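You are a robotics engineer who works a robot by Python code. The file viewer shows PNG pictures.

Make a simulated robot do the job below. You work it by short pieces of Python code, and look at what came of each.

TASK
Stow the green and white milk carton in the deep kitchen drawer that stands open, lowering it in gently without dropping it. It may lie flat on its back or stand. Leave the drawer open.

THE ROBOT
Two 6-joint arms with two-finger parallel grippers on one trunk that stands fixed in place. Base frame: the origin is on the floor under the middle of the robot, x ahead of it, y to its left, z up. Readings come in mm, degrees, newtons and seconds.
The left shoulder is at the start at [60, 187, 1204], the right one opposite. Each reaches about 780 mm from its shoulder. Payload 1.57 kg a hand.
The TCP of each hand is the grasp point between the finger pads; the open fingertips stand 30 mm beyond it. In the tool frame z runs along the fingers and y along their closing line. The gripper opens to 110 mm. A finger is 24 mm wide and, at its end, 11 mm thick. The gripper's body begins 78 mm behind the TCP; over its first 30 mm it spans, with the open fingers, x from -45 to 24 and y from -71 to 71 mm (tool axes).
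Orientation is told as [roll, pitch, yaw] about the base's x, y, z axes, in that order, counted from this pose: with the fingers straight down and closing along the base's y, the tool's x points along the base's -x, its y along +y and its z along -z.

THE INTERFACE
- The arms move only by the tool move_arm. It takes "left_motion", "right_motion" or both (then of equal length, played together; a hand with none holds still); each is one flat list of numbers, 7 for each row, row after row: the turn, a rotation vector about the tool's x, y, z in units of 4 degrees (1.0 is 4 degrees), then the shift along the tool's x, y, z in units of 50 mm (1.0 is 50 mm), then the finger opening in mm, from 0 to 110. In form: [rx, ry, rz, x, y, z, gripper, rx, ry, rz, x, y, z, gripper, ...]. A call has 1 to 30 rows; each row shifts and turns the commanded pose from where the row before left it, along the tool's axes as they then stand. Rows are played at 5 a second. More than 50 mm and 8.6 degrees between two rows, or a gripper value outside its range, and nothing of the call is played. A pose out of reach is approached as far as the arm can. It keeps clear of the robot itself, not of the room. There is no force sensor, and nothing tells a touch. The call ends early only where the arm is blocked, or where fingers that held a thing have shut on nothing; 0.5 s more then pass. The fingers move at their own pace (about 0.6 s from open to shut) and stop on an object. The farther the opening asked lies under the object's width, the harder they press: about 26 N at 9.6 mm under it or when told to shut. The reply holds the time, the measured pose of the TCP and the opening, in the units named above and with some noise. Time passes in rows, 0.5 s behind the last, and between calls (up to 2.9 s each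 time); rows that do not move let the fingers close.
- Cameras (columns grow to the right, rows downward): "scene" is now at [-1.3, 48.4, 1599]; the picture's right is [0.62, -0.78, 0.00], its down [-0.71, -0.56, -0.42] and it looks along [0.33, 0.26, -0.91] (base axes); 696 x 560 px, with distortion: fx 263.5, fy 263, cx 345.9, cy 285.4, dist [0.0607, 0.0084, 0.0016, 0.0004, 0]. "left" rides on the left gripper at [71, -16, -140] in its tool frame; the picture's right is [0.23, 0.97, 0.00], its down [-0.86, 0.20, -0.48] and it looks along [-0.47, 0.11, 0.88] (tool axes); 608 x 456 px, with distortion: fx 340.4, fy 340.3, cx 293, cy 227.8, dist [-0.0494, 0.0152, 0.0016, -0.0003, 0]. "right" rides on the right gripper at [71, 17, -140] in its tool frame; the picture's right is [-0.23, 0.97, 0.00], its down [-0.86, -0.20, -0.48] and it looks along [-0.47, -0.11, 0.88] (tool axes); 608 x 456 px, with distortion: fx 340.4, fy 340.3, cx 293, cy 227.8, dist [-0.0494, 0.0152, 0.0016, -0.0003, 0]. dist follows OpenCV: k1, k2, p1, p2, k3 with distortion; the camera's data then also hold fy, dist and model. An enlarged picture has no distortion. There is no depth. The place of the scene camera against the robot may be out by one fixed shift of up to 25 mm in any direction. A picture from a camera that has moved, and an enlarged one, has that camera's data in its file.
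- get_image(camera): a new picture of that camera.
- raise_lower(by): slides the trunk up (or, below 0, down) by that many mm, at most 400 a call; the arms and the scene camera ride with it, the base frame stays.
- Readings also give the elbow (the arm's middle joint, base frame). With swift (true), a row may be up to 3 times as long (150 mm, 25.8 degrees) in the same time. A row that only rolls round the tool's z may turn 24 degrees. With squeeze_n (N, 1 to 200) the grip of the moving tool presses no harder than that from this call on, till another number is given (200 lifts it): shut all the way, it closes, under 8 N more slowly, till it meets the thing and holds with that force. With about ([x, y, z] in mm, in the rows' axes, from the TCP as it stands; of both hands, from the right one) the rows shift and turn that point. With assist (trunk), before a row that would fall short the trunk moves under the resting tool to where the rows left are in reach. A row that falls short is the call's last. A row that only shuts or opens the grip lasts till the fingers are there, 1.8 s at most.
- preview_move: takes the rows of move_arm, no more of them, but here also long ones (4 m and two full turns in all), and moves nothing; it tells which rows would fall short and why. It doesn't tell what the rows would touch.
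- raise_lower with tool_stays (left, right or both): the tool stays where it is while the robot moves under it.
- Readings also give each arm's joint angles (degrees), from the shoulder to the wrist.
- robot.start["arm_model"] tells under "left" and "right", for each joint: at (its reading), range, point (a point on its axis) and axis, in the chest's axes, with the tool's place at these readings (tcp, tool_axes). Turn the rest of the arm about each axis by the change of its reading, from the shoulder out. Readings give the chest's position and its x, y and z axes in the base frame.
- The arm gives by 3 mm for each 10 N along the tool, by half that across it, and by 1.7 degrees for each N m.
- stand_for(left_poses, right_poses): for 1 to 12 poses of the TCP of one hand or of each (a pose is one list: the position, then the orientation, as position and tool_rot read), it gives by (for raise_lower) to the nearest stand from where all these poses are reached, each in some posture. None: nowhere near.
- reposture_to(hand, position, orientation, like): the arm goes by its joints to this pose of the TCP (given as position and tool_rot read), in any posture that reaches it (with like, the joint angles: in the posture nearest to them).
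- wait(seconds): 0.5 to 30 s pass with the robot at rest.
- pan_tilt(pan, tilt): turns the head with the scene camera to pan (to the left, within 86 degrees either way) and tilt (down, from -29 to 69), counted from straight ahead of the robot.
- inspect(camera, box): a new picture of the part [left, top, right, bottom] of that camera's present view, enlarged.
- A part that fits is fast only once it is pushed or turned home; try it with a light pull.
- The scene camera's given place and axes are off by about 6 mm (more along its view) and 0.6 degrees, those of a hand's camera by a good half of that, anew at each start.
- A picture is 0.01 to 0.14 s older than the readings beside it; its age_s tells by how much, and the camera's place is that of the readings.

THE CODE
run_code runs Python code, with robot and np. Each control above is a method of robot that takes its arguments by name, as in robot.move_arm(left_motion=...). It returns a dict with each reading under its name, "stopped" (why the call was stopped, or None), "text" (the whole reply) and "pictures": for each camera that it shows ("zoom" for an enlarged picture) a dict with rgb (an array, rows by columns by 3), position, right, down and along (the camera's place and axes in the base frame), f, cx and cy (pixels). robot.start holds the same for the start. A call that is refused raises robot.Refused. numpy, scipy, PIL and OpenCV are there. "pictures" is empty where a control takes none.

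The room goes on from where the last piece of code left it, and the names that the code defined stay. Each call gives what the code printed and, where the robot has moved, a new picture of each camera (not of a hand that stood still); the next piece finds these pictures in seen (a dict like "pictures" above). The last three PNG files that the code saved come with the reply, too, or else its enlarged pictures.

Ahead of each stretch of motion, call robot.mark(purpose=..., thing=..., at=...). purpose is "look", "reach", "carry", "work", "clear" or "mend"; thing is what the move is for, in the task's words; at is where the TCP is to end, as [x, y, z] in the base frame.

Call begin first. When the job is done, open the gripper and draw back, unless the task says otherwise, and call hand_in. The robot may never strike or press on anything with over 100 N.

Request:
begin()

```text
The code runs in /workdir/runs/start0.
t: 0.0
left_position: [171.0, 521.9, 1229.6]
left_tool_rot: [0.1, 0.0, 0.1]
left_width: 110.1
left_joint angles: [71.6, 13.1, 0.0, 84.6, 0.0, 82.2, -71.6]
left_elbow: [90.5, 280.6, 1472.4]
right_position: [406.2, 22.4, 1247.4]
right_tool_rot: [-0.1, 0.0, 0.1]
right_width: 109.9
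right_joint angles: [-31.1, 25.6, 0.0, 62.3, 0.0, 92.2, 31.2]
right_elbow: [190.8, -109.8, 1445.0]
trunk travel left (down, up): [-732.0, 258.0]
chest position: [0.6, 2.4, 1204.1]
chest axes: [[1.0, -0.0004, -0.0004], [0.0004, 1.0, -0.0014], [0.0004, 0.0014, 1.0]]
head pan, tilt: [38.5, 64.8]
at 0 s; pictures: scene, right, left
```

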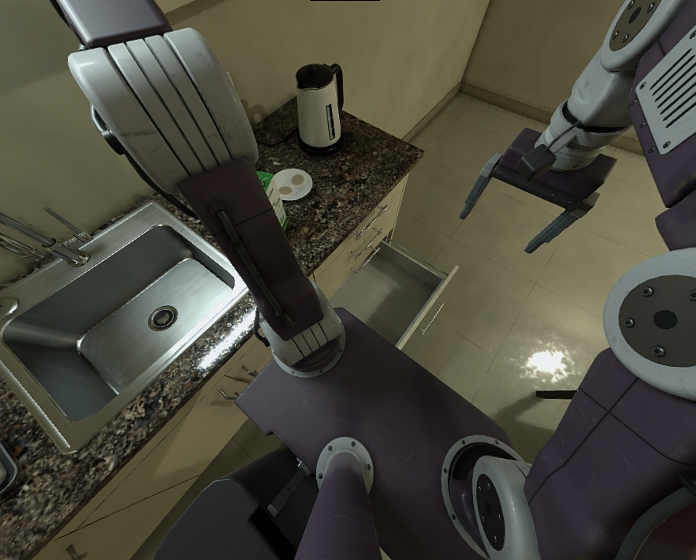

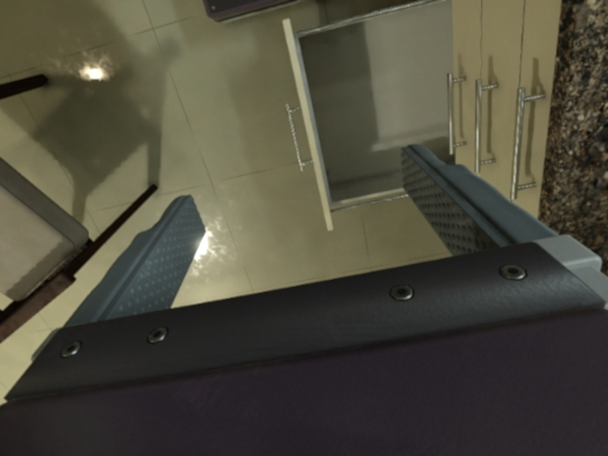

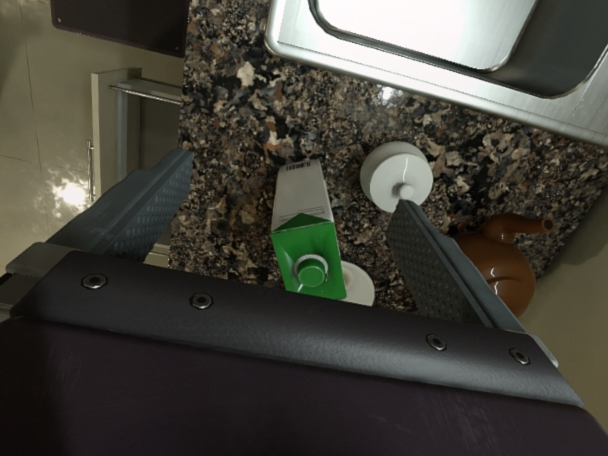

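```python
s=robot.start
for k,v in s.items():
    if k not in('pictures','text'): print(k,v)
for c,p in s['pictures'].items():
    print(c,{k:(v if k!='rgb' else v.shape) for k,v in p.items()})
from PIL import Image
for c,p in s['pictures'].items():
    im=Image.fromarray(p['rgb']); im.resize((im.width*2,im.height*2),Image.LANCZOS).save(f'{c}0.png')
```

```text
stopped None
t 0.0
left_position [171.0, 521.9, 1229.6]
left_tool_rot [0.1, 0.0, 0.1]
left_width 110.1
left_joint angles [71.6, 13.1, 0.0, 84.6, 0.0, 82.2, -71.6]
left_elbow [90.5, 280.6, 1472.4]
right_position [406.2, 22.4, 1247.4]
right_tool_rot [-0.1, 0.0, 0.1]
right_width 109.9
right_joint angles [-31.1, 25.6, 0.0, 62.3, 0.0, 92.2, 31.2]
right_elbow [190.8, -109.8, 1445.0]
trunk travel left (down, up) [-732.0, 258.0]
chest position [0.6, 2.4, 1204.1]
chest axes [[1.0, -0.0004, -0.0004], [0.0004, 1.0, -0.0014], [0.0004, 0.0014, 1.0]]
head pan, tilt [38.5, 64.8]
arm_model {'left': {'at': [71.58, 13.11, 0.0, 84.65, -0.02, 82.21, -71.58], 'range': [[-129.0, 129.0], [-18.0, 155.0], [0.0, 0.0], [2.0, 147.0], [-164.0, 164.0], [-55.0, 115.0], [-172.0, 172.0]], 'point': [[59.5, 185.8, -99.4], [59.5, 185.7, 0.6], [65.6, 204.0, 84.1], [90.1, 277.6, 271.4], [116.7, 357.5, 293.8], [170.2, 518.1, 271.0], [170.2, 518.3, 201.0]], 'axis': [[-0.0004, -0.0014, 1.0], [-0.9488, 0.3159, 0.0], [0.0, 0.0, 0.0], [-0.9488, 0.3159, 0.0], [-0.3131, -0.9403, 0.1335], [-0.9488, 0.316, 0.0004], [-0.0003, -0.002, 1.0]], 'slides': [False, False, False, False, False, False, False], 'tcp': [170.3, 518.6, 28.0], 'tool_axes': [[-1.0, -0.0001, -0.0003], [-0.0001, 1.0, 0.002], [0.0003, 0.002, -1.0]]}, 'right': {'at': [-31.13, 25.56, 0.0, 62.26, 0.01, 92.17, 31.16], 'range': [[-129.0, 129.0], [-18.0, 155.0], [0.0, 0.0], [2.0, 147.0], [-164.0, 164.0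], [-55.0, 115.0], [-172.0, 172.0]], 'point': [[59.5, -188.9, -99.9], [59.5, -189.1, 0.1], [91.1, -170.1, 77.5], [190.7, -110.1, 243.6], [258.3, -69.3, 280.1], [404.5, 19.0, 286.8], [404.5, 19.1, 216.8]], 'axis': [[0.0004, 0.0014, -1.0], [-0.517, 0.856, 0.001], [0.0, 0.0, 0.0], [-0.517, 0.856, 0.001], [0.8553, 0.5166, 0.0391], [-0.517, 0.856, 0.0012], [0.0005, 0.0017, -1.0]], 'slides': [False, False, False, False, False, False, False], 'tcp': [404.6, 19.4, 43.8], 'tool_axes': [[-1.0, 0.0004, -0.0005], [0.0004, 1.0, 0.0017], [0.0005, 0.0017, -1.0]]}}
scene {'position': array([-1.300e+00,  4.840e+01,  1.599e+03]), 'right': array([ 0.6218, -0.7831,  0.0008]), 'down': array([-0.7089, -0.5633, -0.4244]), 'along': array([ 0.3329,  0.2633, -0.9055]), 'f': 263.5, 'cx': 345.9, 'cy': 285.4, 'fy': 263.0, 'dist': array([0.0607, 0.0084, 0.0016, 0.0004, 0.    ]), 'model': 'radial', 'age_s': 0.046, 'rgb': (560, 696, 3)}
right {'position': array([ 335.9,   39.7, 1385.1]), 'right': array([ 0.2277,  0.9738, -0.0026]), 'down': array([ 0.8559, -0.199 ,  0.4772]), 'along': array([ 0.4641, -0.1109, -0.8788]), 'f': 340.4, 'cx': 293.0, 'cy': 227.8, 'fy': 340.3, 'dist': array([-0.0494,  0.0152,  0.0016, -0.0003,  0.    ]), 'model': 'radial', 'age_s': 0.039, 'rgb': (456, 608, 3)}
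left {'position': array([ 100.9,  506.2, 1370.1]), 'right': array([-2.264e-01,  9.740e-01,  1.000e-04]), 'down': array([0.856 , 0.1988, 0.4773]), 'along': array([ 0.4649,  0.1081, -0.8788]), 'f': 340.4, 'cx': 293.0, 'cy': 227.8, 'fy': 340.3, 'dist': array([-0.0494,  0.0152,  0.0016, -0.0003,  0.    ]), 'model': 'radial', 'age_s': 0.05, 'rgb': (456, 608, 3)}
at 0 s; pictures: scene0.png, right0.png, left0.png
```

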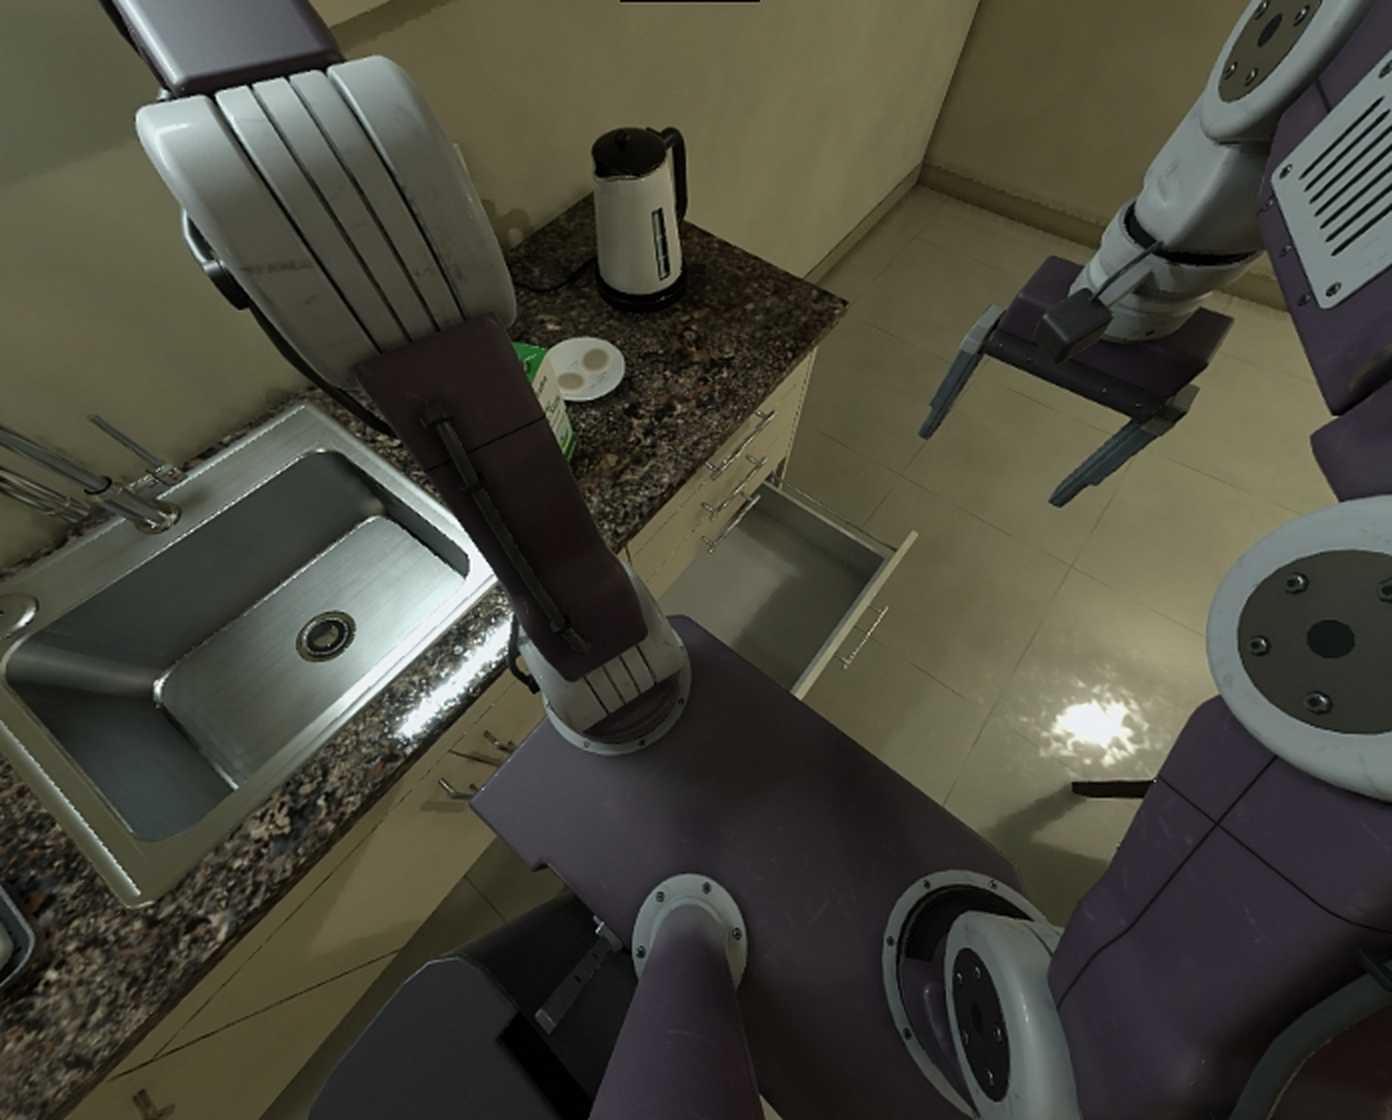

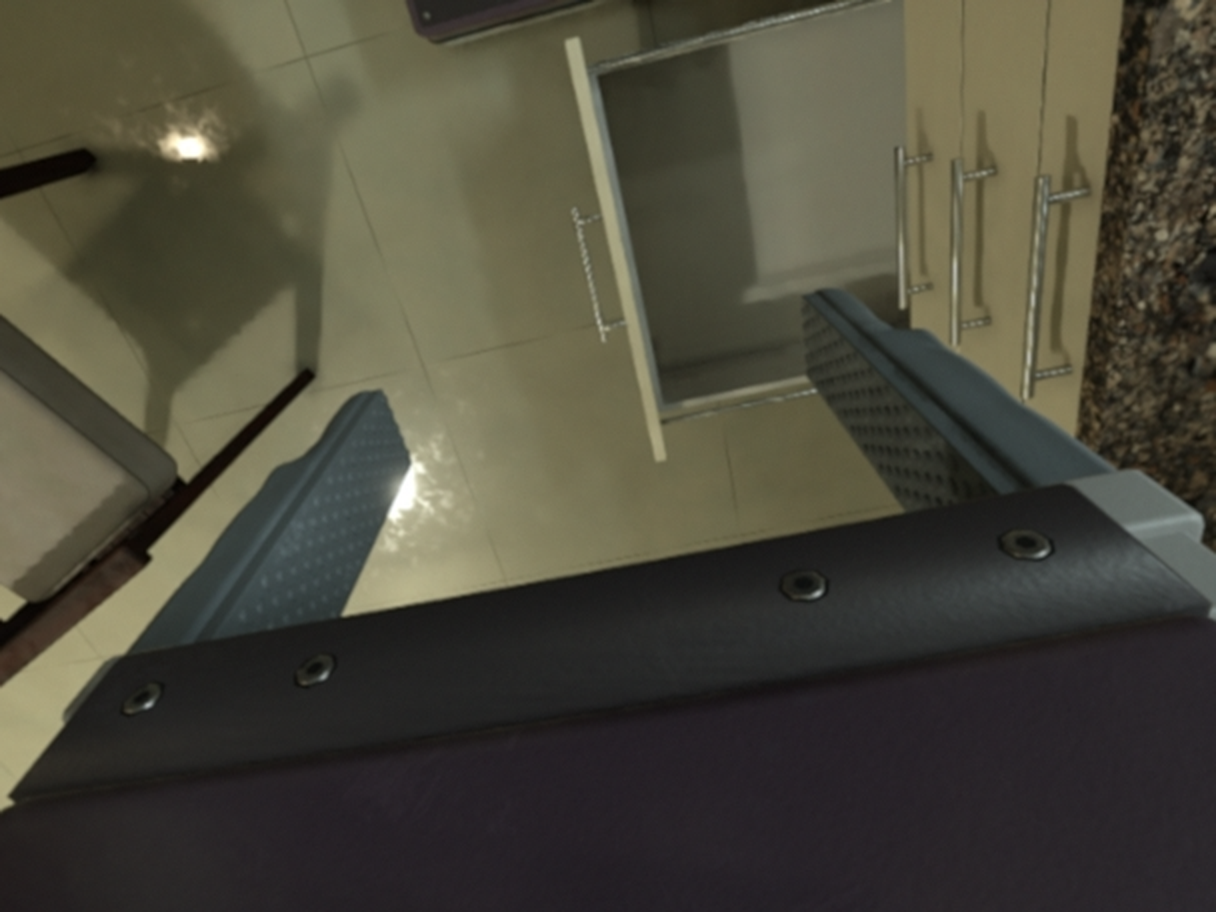

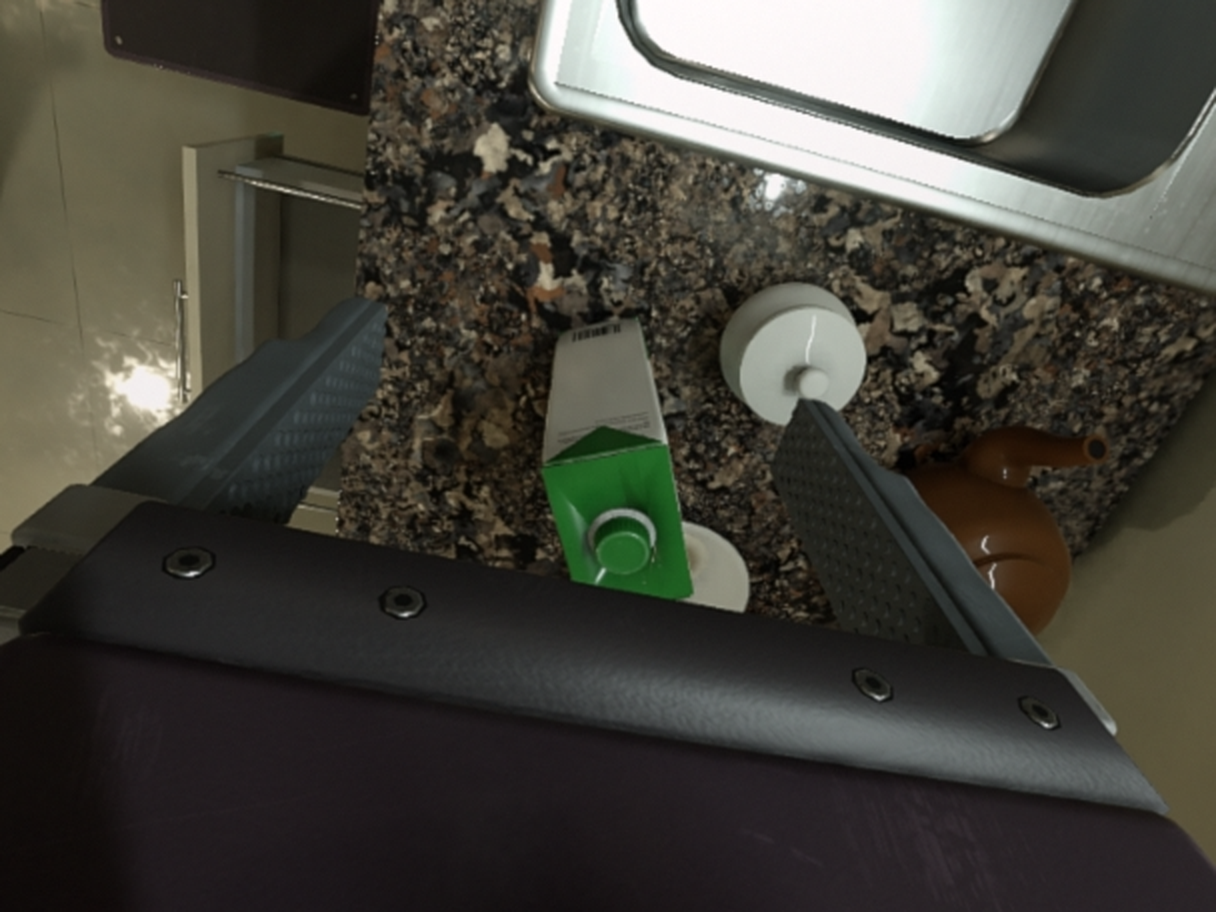

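```python
import cv2
def ray(p,u,v):
    if 'dist' in p and p['dist'] is not None:
        K=np.array([[p['f'],0,p['cx']],[0,p.get('fy',p['f']),p['cy']],[0,0,1.]])
        x,y=cv2.undistortPoints(np.array([[[u,v]]],float),K,np.array(p['dist'],float))[0,0]
    else:
        x=(u-p['cx'])/p['f']; y=(v-p['cy'])/p.get('fy',p['f'])
    d=np.array(p['along'])+x*np.array(p['right'])+y*np.array(p['down'])
    return np.array(p['position'],float), d/np.linalg.norm(d)
def onz(p,u,v,z):
    o,d=ray(p,u,v); return o+d*(z-o[2])/d[2]
def onax(p,u,v,ax,val):
    o,d=ray(p,u,v); return o+d*(val-o[ax])/d[ax]
def proj(p,P):
    P=np.atleast_2d(np.array(P,float))-p['position']
    c=np.stack([P@p['right'],P@p['down'],P@p['along']],1)
    K=np.array([[p['f'],0,p['cx']],[0,p.get('fy',p['f']),p['cy']],[0,0,1.]])
    d=np.array(p['dist'],float) if p.get('dist') is not None else np.zeros(5)
    return cv2.projectPoints(c,np.zeros(3),np.zeros(3),K,d)[0][:,0]
def tri(*obs):
    A=np.zeros((3,3));b=np.zeros(3);rs=[]
    for p,u,v in obs:
        o,d=ray(p,u,v);M=np.eye(3)-np.outer(d,d);A+=M;b+=M@o;rs.append((o,M))
    X=np.linalg.solve(A,b)
    return X.round(1),[round(float(np.linalg.norm(M@(X-o))),1) for o,M in rs]
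P0=robot.start['pictures']
def zoom(cam,box,name):
    r=robot.inspect(camera=cam,box=box); p=r['pictures']['zoom']
    Image.fromarray(p['rgb']).save(name+'.png'); print(name,p['rgb'].shape,p['f'],p['cx'],p['cy'],p.get('dist'))
    return p
zl=zoom('left',[230,140,390,320],'zl')
zs=zoom('scene',[230,150,330,250],'zs')
zd=zoom('scene',[320,200,480,360],'zd')
```

```text
zl (454, 608, 3) 852.8 260.8 221.9 None
zs (562, 696, 3) 1500.8 718.7 762.0 None
zd (562, 696, 3) 929.1 160.8 300.0 None
at 0 s; pictures: zl.png, zs.png, zd.png
```

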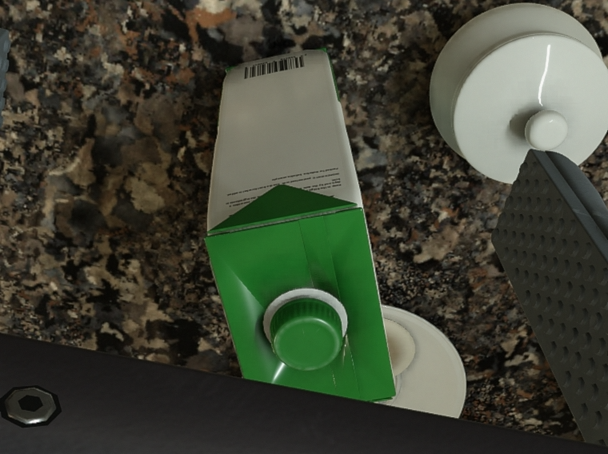

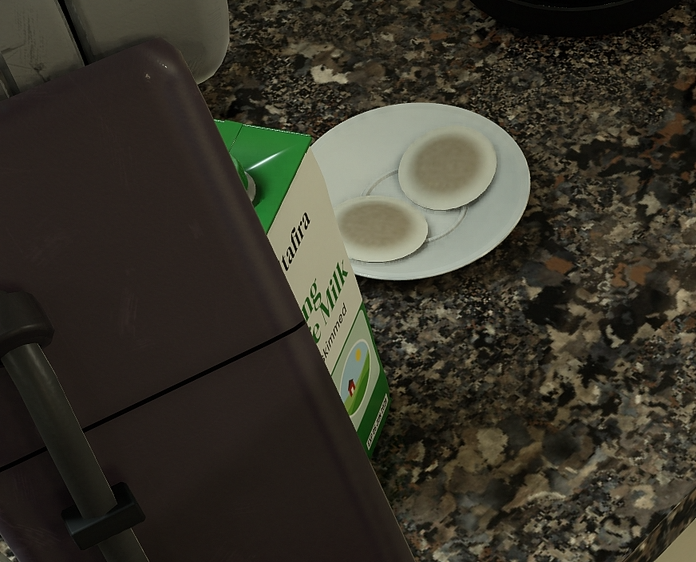

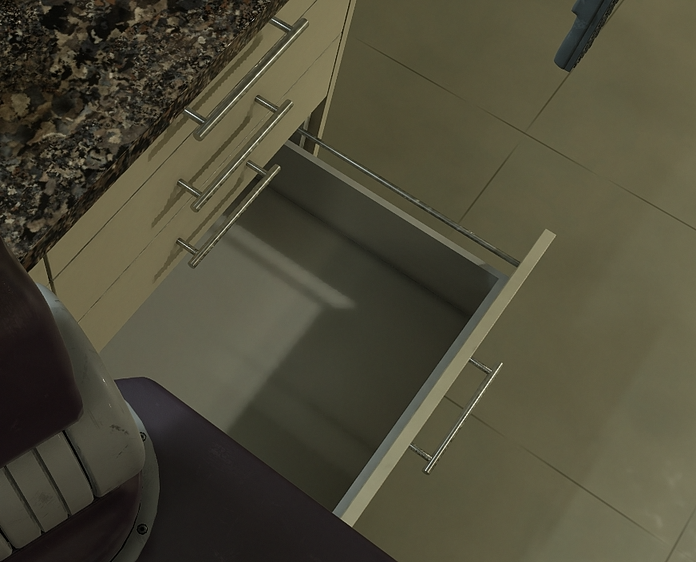

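```python
zr=zoom('right',[260,0,560,240],'zr')
zl2=zoom('left',[70,50,230,280],'zl2')
zr2=zoom('right',[300,120,460,240],'zr2')
print({k:v for k,v in zr.items() if k!='rgb'})
```

```text
zr (454, 608, 3) 618.2 81.9 432.1 None
zl2 (454, 608, 3) 653.6 585.2 352.6 None
zr2 (454, 608, 3) 1266.8 -25.4 408.8 None
{'position': array([ 335.9,   39.7, 1385.1]), 'right': array([ 0.2277,  0.9738, -0.0026]), 'down': array([ 0.8559, -0.199 ,  0.4772]), 'along': array([ 0.4641, -0.1109, -0.8788]), 'f': 618.2, 'cx': 81.9, 'cy': 432.1, 'age_s': 0.039}
at 0 s; pictures: zr.png, zl2.png, zr2.png
```

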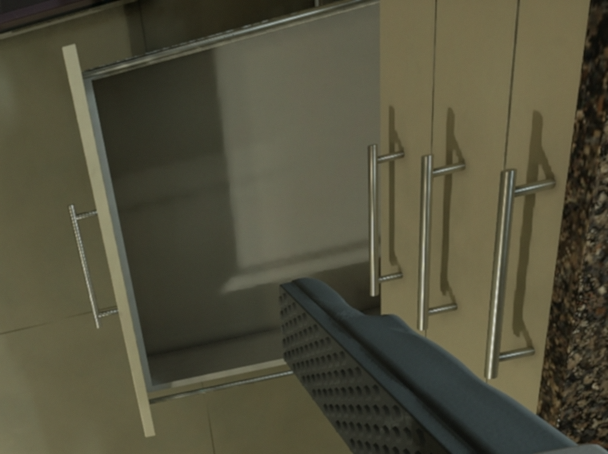

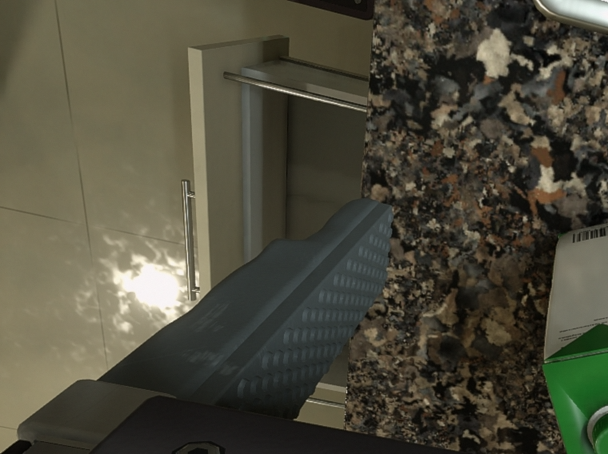

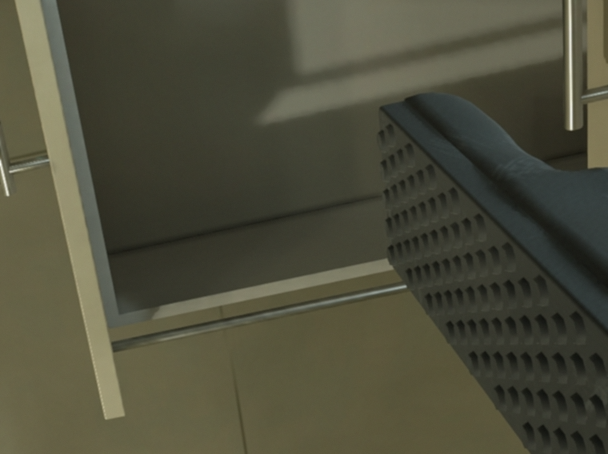

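```python
print('front top near outer',tri((zr,62,46),(zl2,188,47)))
print('front top near inner',tri((zr,75,44),(zl2,202,50)))
print('front top far outer',tri((zr,145,436),(zd,556,235)))
print('front top far inner',tri((zr,155,435),(zd,545,229)))
print('handle near',tri((zr,71,205),(zl2,185,180),(zd,427,473)))
print('handle far',tri((zr,98,328),(zl2,192,300),(zd,501,364)))
print('h3 near',tri((zr,373,145),(zd,192,265)))
print('h3 far',tri((zr,374,296),(zd,278,166)))
print('h2 near',tri((zr,427,155),(zd,194,209)))
print('h2 far',tri((zr,422,330),(zd,291,101)))
print('h1 near',tri((zr,509,170),(zd,197,138)))
print('h1 far',tri((zr,490,378),(zd,305,20)))
print('rail near',tri((zr,84,75),(zl2,225,75)))
print('rail far',tri((zr,149,401),(zd,519,263)))
print('box far top corner',tri((zr,152,388),(zd,499,278)))
print('box far bottom corner',tri((zr2,108,254),(zd,468,317)))
print('carton top far-right',tri((zs,312,136),(zl,255,410)))
for z in (880,900,920):
    print(z,'bottom near',onz(zl,225,68,z).round(),onz(zl,327,47,z).round(),'scene bot',onz(zs,390,417,z).round(),onz(zs,371,459,z).round())
    print('counter edge L',onz(P0['left'],190,5,z).round(),onz(P0['left'],169,260,z).round(),'R',onz(P0['right'],562,5,z).round(),onz(P0['right'],539,215,z).round(),'S',onz(P0['scene'],424,151,z).round(),onz(P0['scene'],320,262,z).round())
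for z in (1080,1100,1120):
    print(z,onz(zl,205,237,z).round(),onz(zl,363,207,z).round(),onz(zl,396,398,z).round(),onz(zl,243,377,z).round(),'S',onz(zs,312,136,z).round(),onz(zs,215,120,z).round(),onz(zs,267,233,z).round())
```

```text
front top near outer (array([272. ,  24.5, 447.7]), [2.1, 2.1])
front top near inner (array([272.8,  40.9, 445.3]), [3.0, 3.0])
front top far outer (array([896.4,  15.7, 386.2]), [9.5, 9.5])
front top far inner (array([905.1,  33.7, 373.6]), [10.0, 10.0])
handle near (array([471.3, -23.6, 382.2]), [11.5, 1.7, 10.3])
handle far (array([673.1, -24.6, 380. ]), [10.6, 2.5, 10.3])
h3 near (array([468. , 374.4, 516.4]), [12.2, 12.2])
h3 far (array([669.2, 376.7, 510.5]), [12.2, 12.2])
h2 near (array([469.2, 376.5, 655.2]), [11.1, 11.1])
h2 far (array([666.6, 374.4, 660.7]), [11.2, 11.2])
h1 near (array([469.5, 377.5, 799.1]), [11.3, 11.3])
h1 far (array([667.4, 376.2, 803.2]), [10.4, 10.4])
rail near (array([307.7,  44.6, 394.2]), [3.1, 3.1])
rail far (array([845.1,  35.4, 350.2]), [9.9, 9.9])
box far top corner (array([862.8,  46.2, 259.3]), [10.5, 10.5])
box far bottom corner (array([850.2,  50. , 123.2]), [11.3, 11.3])
carton top far-right (array([ 333.1,  557.4, 1083.8]), [8.0, 8.0])
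880 bottom near [263. 522. 880.] [237. 578. 880.] scene bot [319. 550. 880.] [290. 538. 880.]
counter edge L [ 84. 372. 880.] [471. 371. 880.] R [364. 386. 880.] [672. 386. 880.] S [901. 379. 880.] [276. 372. 880.]
900 bottom near [257. 521. 900.] [232. 575. 900.] scene bot [310. 537. 900.] [282. 524. 900.]
counter edge L [ 85. 378. 900.] [456. 376. 900.] R [363. 372. 900.] [659. 373. 900.] S [876. 370. 900.] [268. 363. 900.]
920 bottom near [250. 521. 920.] [226. 572. 920.] scene bot [301. 523. 920.] [274. 511. 920.]
counter edge L [ 86. 383. 920.] [441. 382. 920.] R [362. 358. 920.] [646. 359. 920.] S [851. 361. 920.] [261. 354. 920.]
1080 [ 266.  522. 1080.] [ 239.  579. 1080.] [ 326.  619. 1080.] [ 330.  552. 1080.] S [ 326.  554. 1080.] [ 305.  598. 1080.] [ 270.  527. 1080.]
1100 [ 254.  521. 1100.] [ 230.  574. 1100.] [ 311.  611. 1100.] [ 314.  548. 1100.] S [ 314.  535. 1100.] [ 293.  577. 1100.] [ 260.  509. 1100.]
1120 [ 243.  520. 1120.] [ 220.  569. 1120.] [ 295.  604. 1120.] [ 298.  545. 1120.] S [ 301.  515. 1120.] [ 281.  556. 1120.] [ 249.  490. 1120.]
at 0 s; pictures: none, as the robot has not moved
```

```python
from scipy.optimize import least_squares
from scipy.spatial.transform import Rotation as R
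obs={
'fno':[('r',zr,62,46),('l',zl2,188,47)],
'fni':[('r',zr,75,44),('l',zl2,202,50)],
'ffo':[('r',zr,145,436),('s',zd,556,235)],
'ffi':[('r',zr,155,435),('s',zd,545,229)],
'hn':[('r',zr,71,205),('l',zl2,185,180),('s',zd,427,473)],
'hf':[('r',zr,98,328),('l',zl2,192,300),('s',zd,501,364)],
'h3n':[('r',zr,373,145),('s',zd,192,265)],
'h3f':[('r',zr,374,296),('s',zd,278,166)],
'h2n':[('r',zr,427,155),('s',zd,194,209)],
'h2f':[('r',zr,422,330),('s',zd,291,101)],
'h1n':[('r',zr,509,170),('s',zd,197,138)],
'h1f':[('r',zr,490,378),('s',zd,305,20)],
'rn':[('r',zr,84,75),('l',zl2,225,75)],
'rf':[('r',zr,149,401),('s',zd,519,263)],
'bft':[('r',zr,152,388),('s',zd,499,278)],
'bfb':[('r',zr2,108,254),('s',zd,468,317)],
}
names=list(obs)
def adj(p,par):
    q=dict(p); Rm=R.from_rotvec(np.radians(par[3:])).as_matrix()
    q['position']=np.array(p['position'])+par[:3]
    for k in('right','down','along'): q[k]=Rm@p[k]
    return q
def res(x):
    cp={'s':x[0:6],'l':x[6:12],'r':x[12:18]}; X=dict(zip(names,x[18:].reshape(-1,3)))
    r=[]
    for n in names:
        for c,p,u,v in obs[n]:
            r+=list((proj(adj(p,cp[c]),X[n])[0]-[u,v])/1.2)
    r+=list(x[0:3]/15)+list(x[3:6]/.4)+list(x[6:9]/2.5)+list(x[9:12]/.25)+list(x[12:15]/2.5)+list(x[15:18]/.25)
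    for a,b in[('fno','ffo'),('fni','ffi'),('fno','fni'),('hn','hf'),('h3n','h3f'),('h2n','h2f'),('h1n','h1f'),('rn','rf')]:
        r.append((X[a][2]-X[b][2])/1)
    for a,b in [('h1n','h2n'),('h2n','h3n'),('h1f','h2f'),('h2f','h3f')]:
        r+=list((X[a][:2]-X[b][:2])/1)
    return np.array(r)
x0=np.concatenate([np.zeros(18)]+[tri(*[o[1:] for o in obs[n]])[0] for n in names])
sol=least_squares(res,x0); print(sol.cost); print(sol.x[:18].reshape(3,6).round(2))
for n,X in zip(names,sol.x[18:].reshape(-1,3)): print(n,X.round())
cs,cl,cr=sol.x[:6],sol.x[6:12],sol.x[12:18]
zsA=adj(zs,cs); zlA=adj(zl,cl)
for z in (880,900,920):
    print(z,'bottom near',onz(zlA,225,68,z).round(),onz(zlA,327,47,z).round(),'scene bot',onz(zsA,390,417,z).round(),onz(zsA,371,459,z).round())
for z in (1080,1100,1120):
    print(z,onz(zlA,205,237,z).round(),onz(zlA,363,207,z).round(),onz(zlA,396,398,z).round(),onz(zlA,243,377,z).round(),'S',onz(zsA,312,136,z).round(),onz(zsA,215,120,z).round(),onz(zsA,267,233,z).round())
```

```text
5.5641671894997335
[[ 8.26  5.65 10.7   0.52  0.09 -0.14]
 [ 0.6   0.32  0.17  0.05 -0.12  0.11]
 [-0.83 -0.47 -0.47 -0.22 -0.03  0.02]]
fno [274.  21. 441.]
fni [275.  38. 441.]
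ffo [867.  22. 441.]
ffi [868.  39. 441.]
hn [472. -17. 394.]
hf [671. -18. 394.]
h3n [472. 381. 519.]
h3f [672. 381. 519.]
h2n [472. 381. 662.]
h2f [672. 381. 662.]
h1n [473. 381. 807.]
h1f [672. 381. 807.]
rn [310.  42. 389.]
rf [829.  41. 389.]
bft [841.  51. 310.]
bfb [833.  56. 169.]
880 bottom near [265. 523. 880.] [239. 579. 880.] scene bot [334. 572. 880.] [304. 560. 880.]
900 bottom near [258. 522. 900.] [233. 576. 900.] scene bot [325. 558. 900.] [296. 546. 900.]
920 bottom near [252. 522. 920.] [228. 573. 920.] scene bot [316. 544. 920.] [288. 532. 920.]
1080 [ 267.  523. 1080.] [ 240.  580. 1080.] [ 328.  620. 1080.] [ 332.  553. 1080.] S [ 345.  579. 1080.] [ 323.  624. 1080.] [ 287.  551. 1080.]
1100 [ 256.  522. 1100.] [ 231.  574. 1100.] [ 312.  612. 1100.] [ 316.  550. 1100.] S [ 332.  559. 1100.] [ 311.  603. 1100.] [ 276.  532. 1100.]
1120 [ 244.  521. 1120.] [ 221.  569. 1120.] [ 297.  605. 1120.] [ 300.  546. 1120.] S [ 319.  539. 1120.] [ 299.  581. 1120.] [ 265.  513. 1120.]
at 0 s; pictures: none, as the robot has not moved
```

```python
R0=np.diag([-1.,1,-1])
def rot(rpy): return R.from_euler('xyz',rpy,degrees=True).as_matrix()@R0
def rows(p0,R_0,poses):
    out=[];p=np.array(p0,float);Rm=R_0
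    for q,Rq,g in poses:
        out+=list(np.degrees(R.from_matrix(Rm.T@Rq).as_rotvec())/4)+list(Rm.T@(np.array(q)-p)/50)+[float(g)]
        p=np.array(q,float);Rm=Rq
    return [float(a) for a in out]
def ease(n):
    t=np.arange(1,n+1)/n; return t*t*(3-2*t)
L=adj(P0['left'],cl);S=adj(P0['scene'],cs)
for z in (950,1000):
    print('sugar',z,onz(L,402,184,z).round(),onz(L,370,184,z).round(),'teapot',onz(L,490,280,z).round(),onz(L,445,270,z).round())
print('plate',onz(S,294,184,920).round(), onz(S,312,184,920).round())
print('right gripper',[onz(S,u/2,v/2,z).round() for u,v,z in[(990,305,1345),(1200,390,1345),(1050,257,1390),(1233,317,1390),(925,438,1217),(1055,505,1217)]])
print('chest',[onz(S,u/2,v/2,1105).round() for u,v in[(470,800),(680,617),(1020,868)]])
Rr=adj(P0['right'],cr)
print('base',[onz(Rr,u/2,v/2,z).round() for u,v in[(430,40),(590,0)] for z in (200,300)])
print('chair',[onz(Rr,u/2,v/2,z).round() for u,v,z in[(310,372,0),(92,158,0),(175,470,450),(0,320,450)]])
print(robot.stand_for(left_poses=[[480,235,325,0,0,0],[480,235,700,0,0,0]]))
print(robot.stand_for(left_poses=[[480,235,325,0,0,0]]))
pl=np.array(s['left_position']);Rl=rot(s['left_tool_rot'])
print(robot.preview_move(left_motion=rows(pl,Rl,[([284,567,1170],rot([0,0,25]),100),([284,567,1065],rot([0,0,25]),100),([284,567,1110],rot([0,0,25]),100),([480,235,1100],rot([0,0,0]),100),([480,235,720],rot([0,0,0]),100)]))['text'])
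```

```text
sugar 950 [228. 684. 950.] [238. 643. 950.] teapot [345. 880. 950.] [343. 801. 950.]
sugar 1000 [ 213.  663. 1000.] [ 221.  627. 1000.] teapot [ 316.  835. 1000.] [ 314.  766. 1000.]
plate [458. 649. 920.] [497. 599. 920.]
right gripper [array([ 394.,   97., 1345.]), array([ 393.,  -35., 1345.]), array([ 384.,   81., 1390.]), array([ 387.,  -15., 1390.]), array([ 389.,   87., 1217.]), array([ 389.,  -31., 1217.])]
chest [array([ -98.,  220., 1105.]), array([ 144.,  182., 1105.]), array([ 148., -167., 1105.])]
base [array([ 211., -181.,  200.]), array([ 222., -163.,  300.]), array([217.,  66., 200.]), array([227.,  63., 300.])]
chair [array([ 728., -683.,    0.]), array([ 218., -918.,    0.]), array([ 706., -734.,  450.]), array([ 417., -863.,  450.])]
{'stopped': None, 'text': 'by: -400.0', 'by': -400.0, 'pictures': {}}
{'stopped': None, 'text': 'by: -600.0', 'by': -600.0, 'pictures': {}}
every row is in reach
at 0 s; pictures: scene
```

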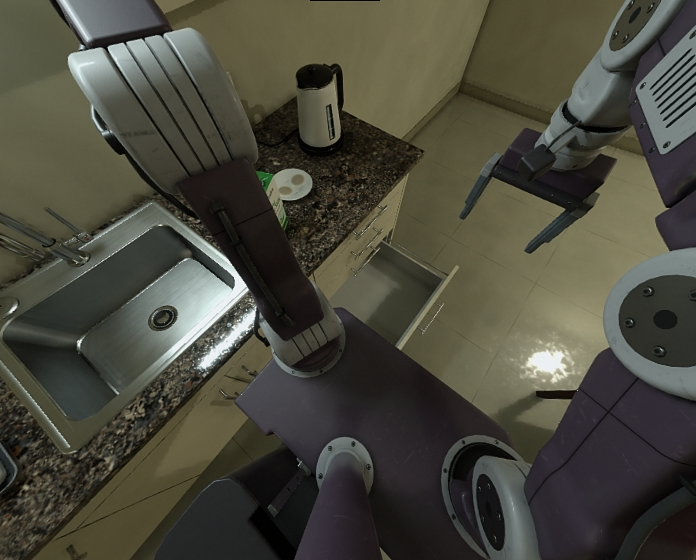

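```python
def show(r):
    print({k:r[k] for k in('stopped','t','left_position','left_tool_rot','left_width','left_joint angles','left_elbow','right_position','chest position') if k in r})
robot.mark(purpose='reach',thing='green and white milk carton',at=[284,567,1066])
tgt=np.array([284,567,1172.])
e=ease(7)
poses=[(pl+(tgt-pl)*np.array([a,a,a**1.5]),rot([0,0,25*a]),110-14*a) for a in e]
r=robot.move_arm(left_motion=rows(pl,Rl,poses)); show(r)
cmd=(poses[-1][0],poses[-1][1])
z1=zoom('left',[190,130,430,330],'z1')
```

```text
{'stopped': None, 't': 1.9, 'left_position': [285.3, 567.3, 1171.7], 'left_tool_rot': [-0.1, 0.2, 24.7], 'left_width': 96.4, 'left_joint angles': [59.2, 33.9, 0.0, 65.3, -0.1, 80.9, -34.6], 'left_elbow': [160.5, 344.8, 1423.6], 'right_position': [406.7, 22.8, 1247.5], 'chest position': [1.0, 2.7, 1204.1]}
z1 (454, 608, 3) 764.0 264.9 222.5 None
at 2 s; pictures: scene, left, z1.png
```

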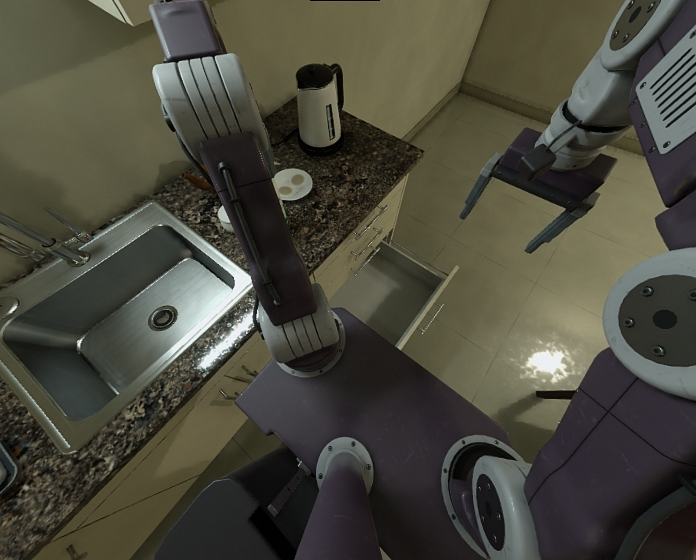

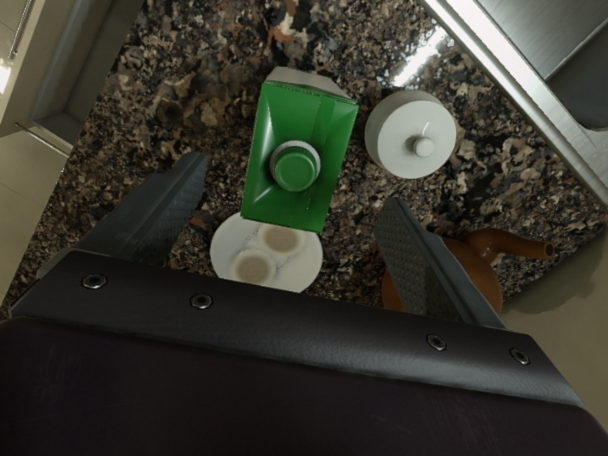

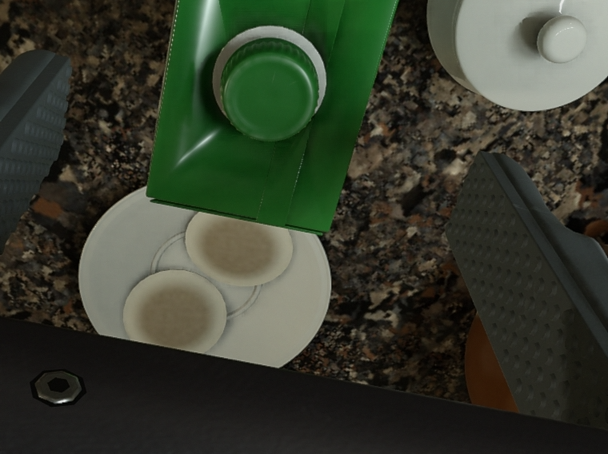

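```python
z2=zoom('left',[210,55,390,245],'z2')
L1=seen['left']
```

```text
z2 (454, 608, 3) 800.0 286.9 413.7 None
at 2 s; pictures: z2.png
```

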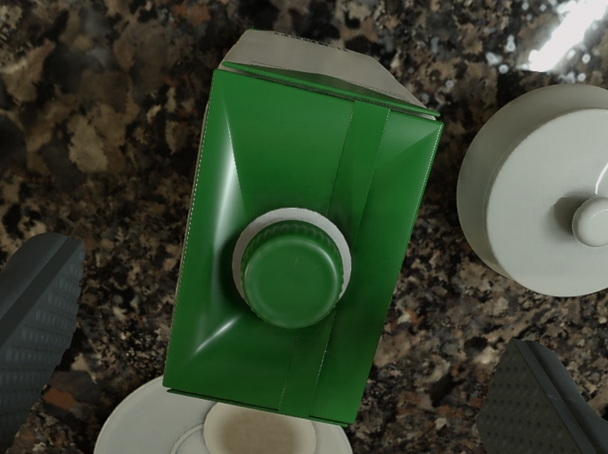

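```python
print('NL',tri((zl,205,237),(z2,215,69)))
print('NR',tri((zl,363,208),(z2,443,123)))
print('FR',tri((zl,396,398),(z2,356,423)))
print('cap',tri((zl,306,343),(z2,292,282)))
print('BL',tri((zl,225,68),(z2,246,29)))
print('BR',tri((zl,327,47),(z2,374,57)))
print('knob',tri((zl,547,131),(z1,562,39)))
for z in (1100,1105,1110):
    C=np.array([onz(z2,u,v,z) for u,v in[(215,69),(443,123),(356,423),(163,386)]])
    d=(C[2]+C[3]-C[0]-C[1])/2;w=(C[1]+C[2]-C[0]-C[3])/2
    print(z,C.mean(0).round(1),np.linalg.norm(d).round(1),np.linalg.norm(w).round(1),np.degrees(np.arctan2(d[1],d[0])).round(1),np.degrees(np.arctan2(w[1],w[0])).round(1))
```

```text
NL (array([ 254.7,  520.9, 1099.7]), [0.2, 0.2])
NR (array([ 229.7,  573.3, 1100.5]), [0.3, 0.3])
FR (array([ 307.7,  609.9, 1103.8]), [0.1, 0.1])
cap (array([ 282. ,  565.6, 1114.4]), [0.1, 0.1])
BL (array([255.8, 520.6, 903.3]), [0.8, 0.8])
BR (array([228.7, 573.3, 910.7]), [0.1, 0.1])
knob (array([219.8, 671.1, 998.6]), [0.4, 0.4])
1100 [ 282.  566. 1100.] 88.3 58.5 25.6 115.5
1105 [ 280.8  565.  1105. ] 86.2 57.1 25.6 115.5
1110 [ 279.5  564.  1110. ] 84.1 55.7 25.6 115.5
at 2 s; pictures: none, as the robot has not moved
```

```python
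robot.mark(purpose='reach',thing='green and white milk carton',at=[281,565.6,1060])
tgt=np.array([281,565.6,1060.])
poses=[(cmd[0]+(tgt-cmd[0])*a,rot([0,0,25+.7*a]),96) for a in ease(6)]
poses+=[(tgt,poses[-1][1],0)]
r=robot.move_arm(left_motion=rows(*cmd,poses)); show(r)
cmd=(poses[-1][0],poses[-1][1])
```

```text
{'stopped': None, 't': 4.5, 'left_position': [283.7, 563.7, 1059.7], 'left_tool_rot': [0.2, -0.1, 25.7], 'left_width': 59.1, 'left_joint angles': [59.3, 38.2, 0.0, 83.6, -0.2, 57.9, -33.6], 'left_elbow': [163.5, 363.4, 1410.4], 'right_position': [407.1, 23.2, 1246.7], 'chest position': [1.6, 1.9, 1204.9]}
at 4 s; pictures: scene, left
```

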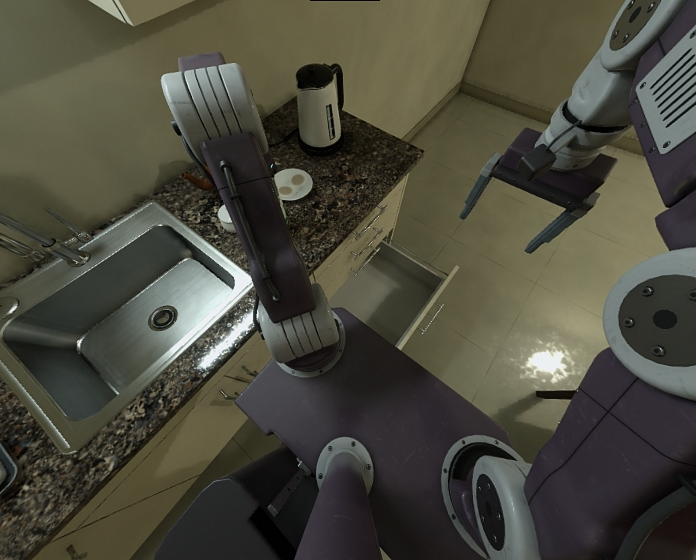

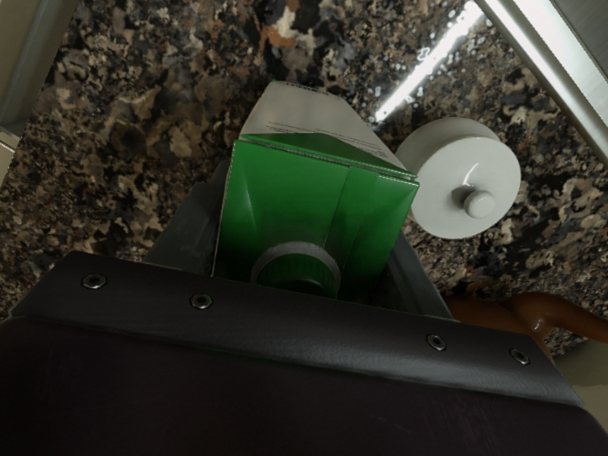

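```python
Lg=seen['left']
robot.mark(purpose='carry',thing='green and white milk carton',at=[490,235,325])
tgt=np.array([289,549,1108.])
poses=[(cmd[0]+(tgt-cmd[0])*np.array([a**3,a**3,a]),cmd[1],0) for a in ease(5)]
r=robot.move_arm(left_motion=rows(*cmd,poses)); show(r)
cmd=(poses[-1][0],poses[-1][1])
```

```text
{'stopped': None, 't': 6.4, 'left_position': [288.6, 547.1, 1110.5], 'left_tool_rot': [-0.1, 0.0, 25.7], 'left_width': 59.1, 'left_joint angles': [57.4, 32.6, 0.0, 81.4, 0.0, 66.0, -31.7], 'left_elbow': [156.8, 342.2, 1427.0], 'right_position': [407.3, 23.2, 1246.7], 'chest position': [1.8, 2.0, 1204.8]}
at 6 s; pictures: scene, left
```

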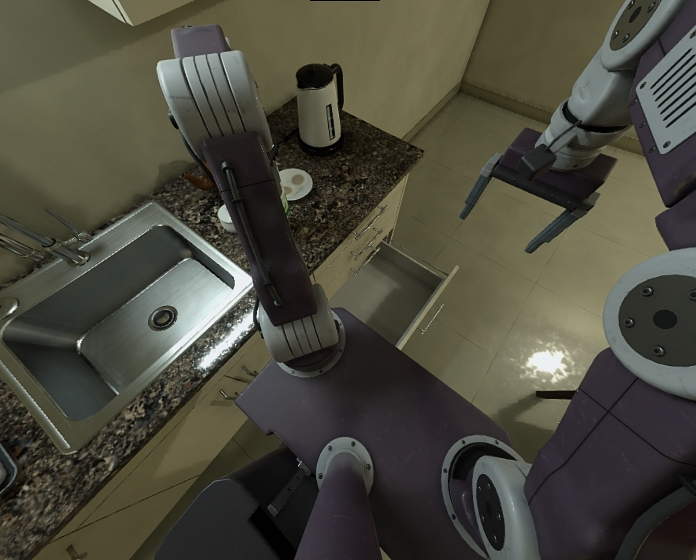

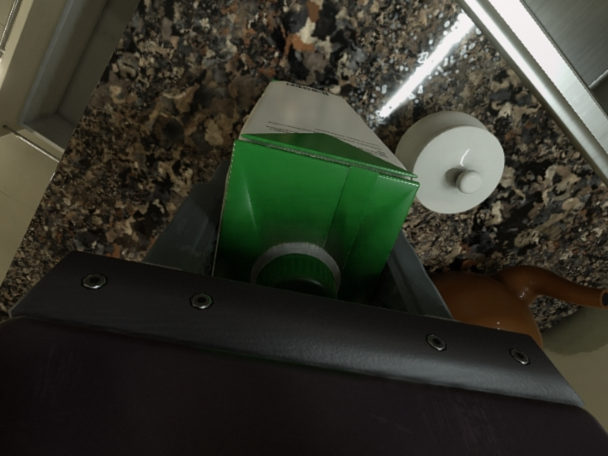

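```python
from scipy.interpolate import BSpline
def path(ctrl,n,k=2):
    ctrl=np.array(ctrl,float);m=len(ctrl)
    t=np.concatenate([[0]*k,np.linspace(0,1,m-k+1),[1]*k])
    P=BSpline(t,ctrl,k)(np.linspace(0,1,800))
    sl=np.concatenate([[0],np.cumsum(np.linalg.norm(np.diff(P,axis=0),axis=1))])
    v=np.minimum(1,np.minimum(np.arange(n)+.6,n-.4-np.arange(n))/3.5); e=np.cumsum(v)/v.sum()
    return np.stack([np.interp(e*sl[-1],sl,P[:,i]) for i in range(3)],1),e
pts,e=path([cmd[0],[400,430,1115],[490,235,1112],[490,235,1000],[490,235,900]],18)
print(pts.round()); print(np.linalg.norm(np.diff(pts,axis=0),axis=1).max())
poses=[(p,rot([0,0,25.7*(1-min(1,a/.7))]),0) for p,a in zip(pts,e)]
m=rows(*cmd,poses)
pv=robot.preview_move(left_motion=m)['text'];print(pv)
if pv.startswith('every row is in reach'):
    robot.mark(purpose='carry',thing='green and white milk carton',at=[490,235,325])
    r=robot.move_arm(left_motion=m); show(r)
    cmd=(poses[-1][0],poses[-1][1])
    Ra=robot.get_image(camera='right')['pictures']['right']; Image.fromarray(Ra['rgb']).save('ra.png')
```

```text
[[ 293.  544. 1108.]
 [ 305.  531. 1109.]
 [ 324.  510. 1110.]
 [ 348.  481. 1111.]
 [ 372.  451. 1112.]
 [ 394.  421. 1113.]
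 [ 415.  389. 1114.]
 [ 433.  356. 1114.]
 [ 450.  322. 1113.]
 [ 466.  288. 1109.]
 [ 481.  255. 1096.]
 [ 490.  236. 1066.]
 [ 490.  235. 1028.]
 [ 490.  235.  990.]
 [ 490.  235.  952.]
 [ 490.  235.  924.]
 [ 490.  235.  907.]
 [ 490.  235.  900.]]
37.962913905898404
every row is in reach
{'stopped': None, 't': 10.4, 'left_position': [489.5, 230.9, 903.0], 'left_tool_rot': [-0.2, 0.2, 0.0], 'left_width': 59.1, 'left_joint angles': [5.7, 56.9, 0.0, 87.6, 0.3, 35.7, -5.9], 'left_elbow': [315.9, 215.2, 1329.3], 'right_position': [407.5, 23.0, 1246.7], 'chest position': [2.3, 2.7, 1204.2]}
at 10 s; pictures: scene, left, ra.png
```

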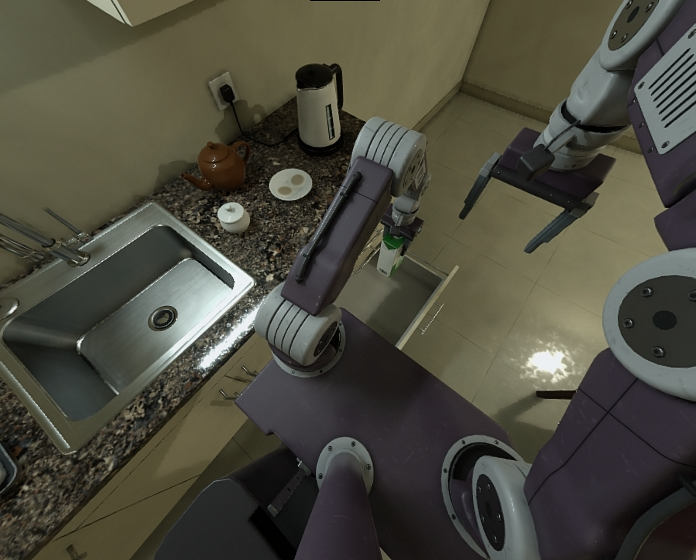

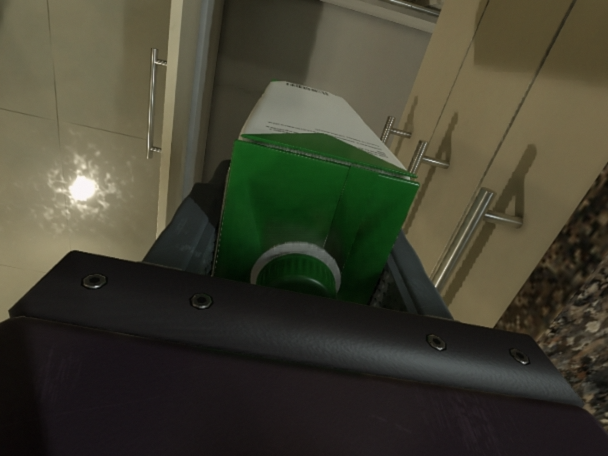

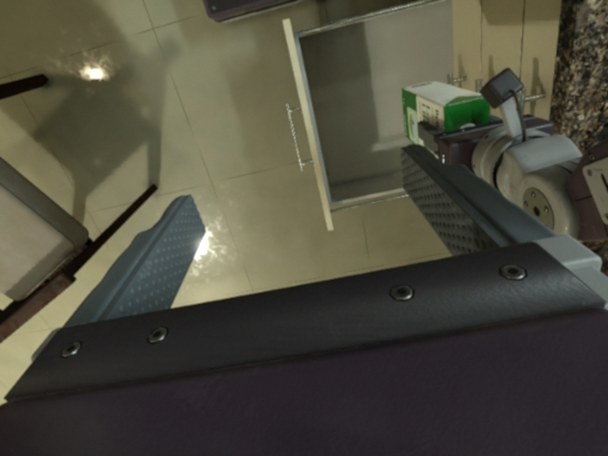

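```python
La=seen['left']
za=zoom('left',[180,0,460,150],'za')
pv=robot.preview_move(left_motion=rows(*cmd,[([490,235,700],cmd[1],0)]))['text'];print(pv)
robot.mark(purpose='carry',thing='green and white milk carton',at=[490,232,325])
r=robot.raise_lower(by=-400); show(r)
cmd=(cmd[0]+[0,0,-400],cmd[1])
Rb=robot.get_image(camera='right')['pictures']['right']; Image.fromarray(Rb['rgb']).save('rb.png')
```

```text
za (454, 608, 3) 717.9 244.4 519.7 None
every row is in reach
{'stopped': None, 't': 15.8, 'left_position': [490.0, 230.1, 503.1], 'left_tool_rot': [-0.2, 0.2, 0.0], 'left_width': 59.1, 'left_joint angles': [5.7, 56.9, 0.0, 87.3, 0.3, 35.9, -5.9], 'left_elbow': [317.0, 211.2, 930.2], 'right_position': [406.2, 21.7, 847.1], 'chest position': [2.1, 0.6, 804.2]}
at 16 s; pictures: scene, right, left, za.png, rb.png
```

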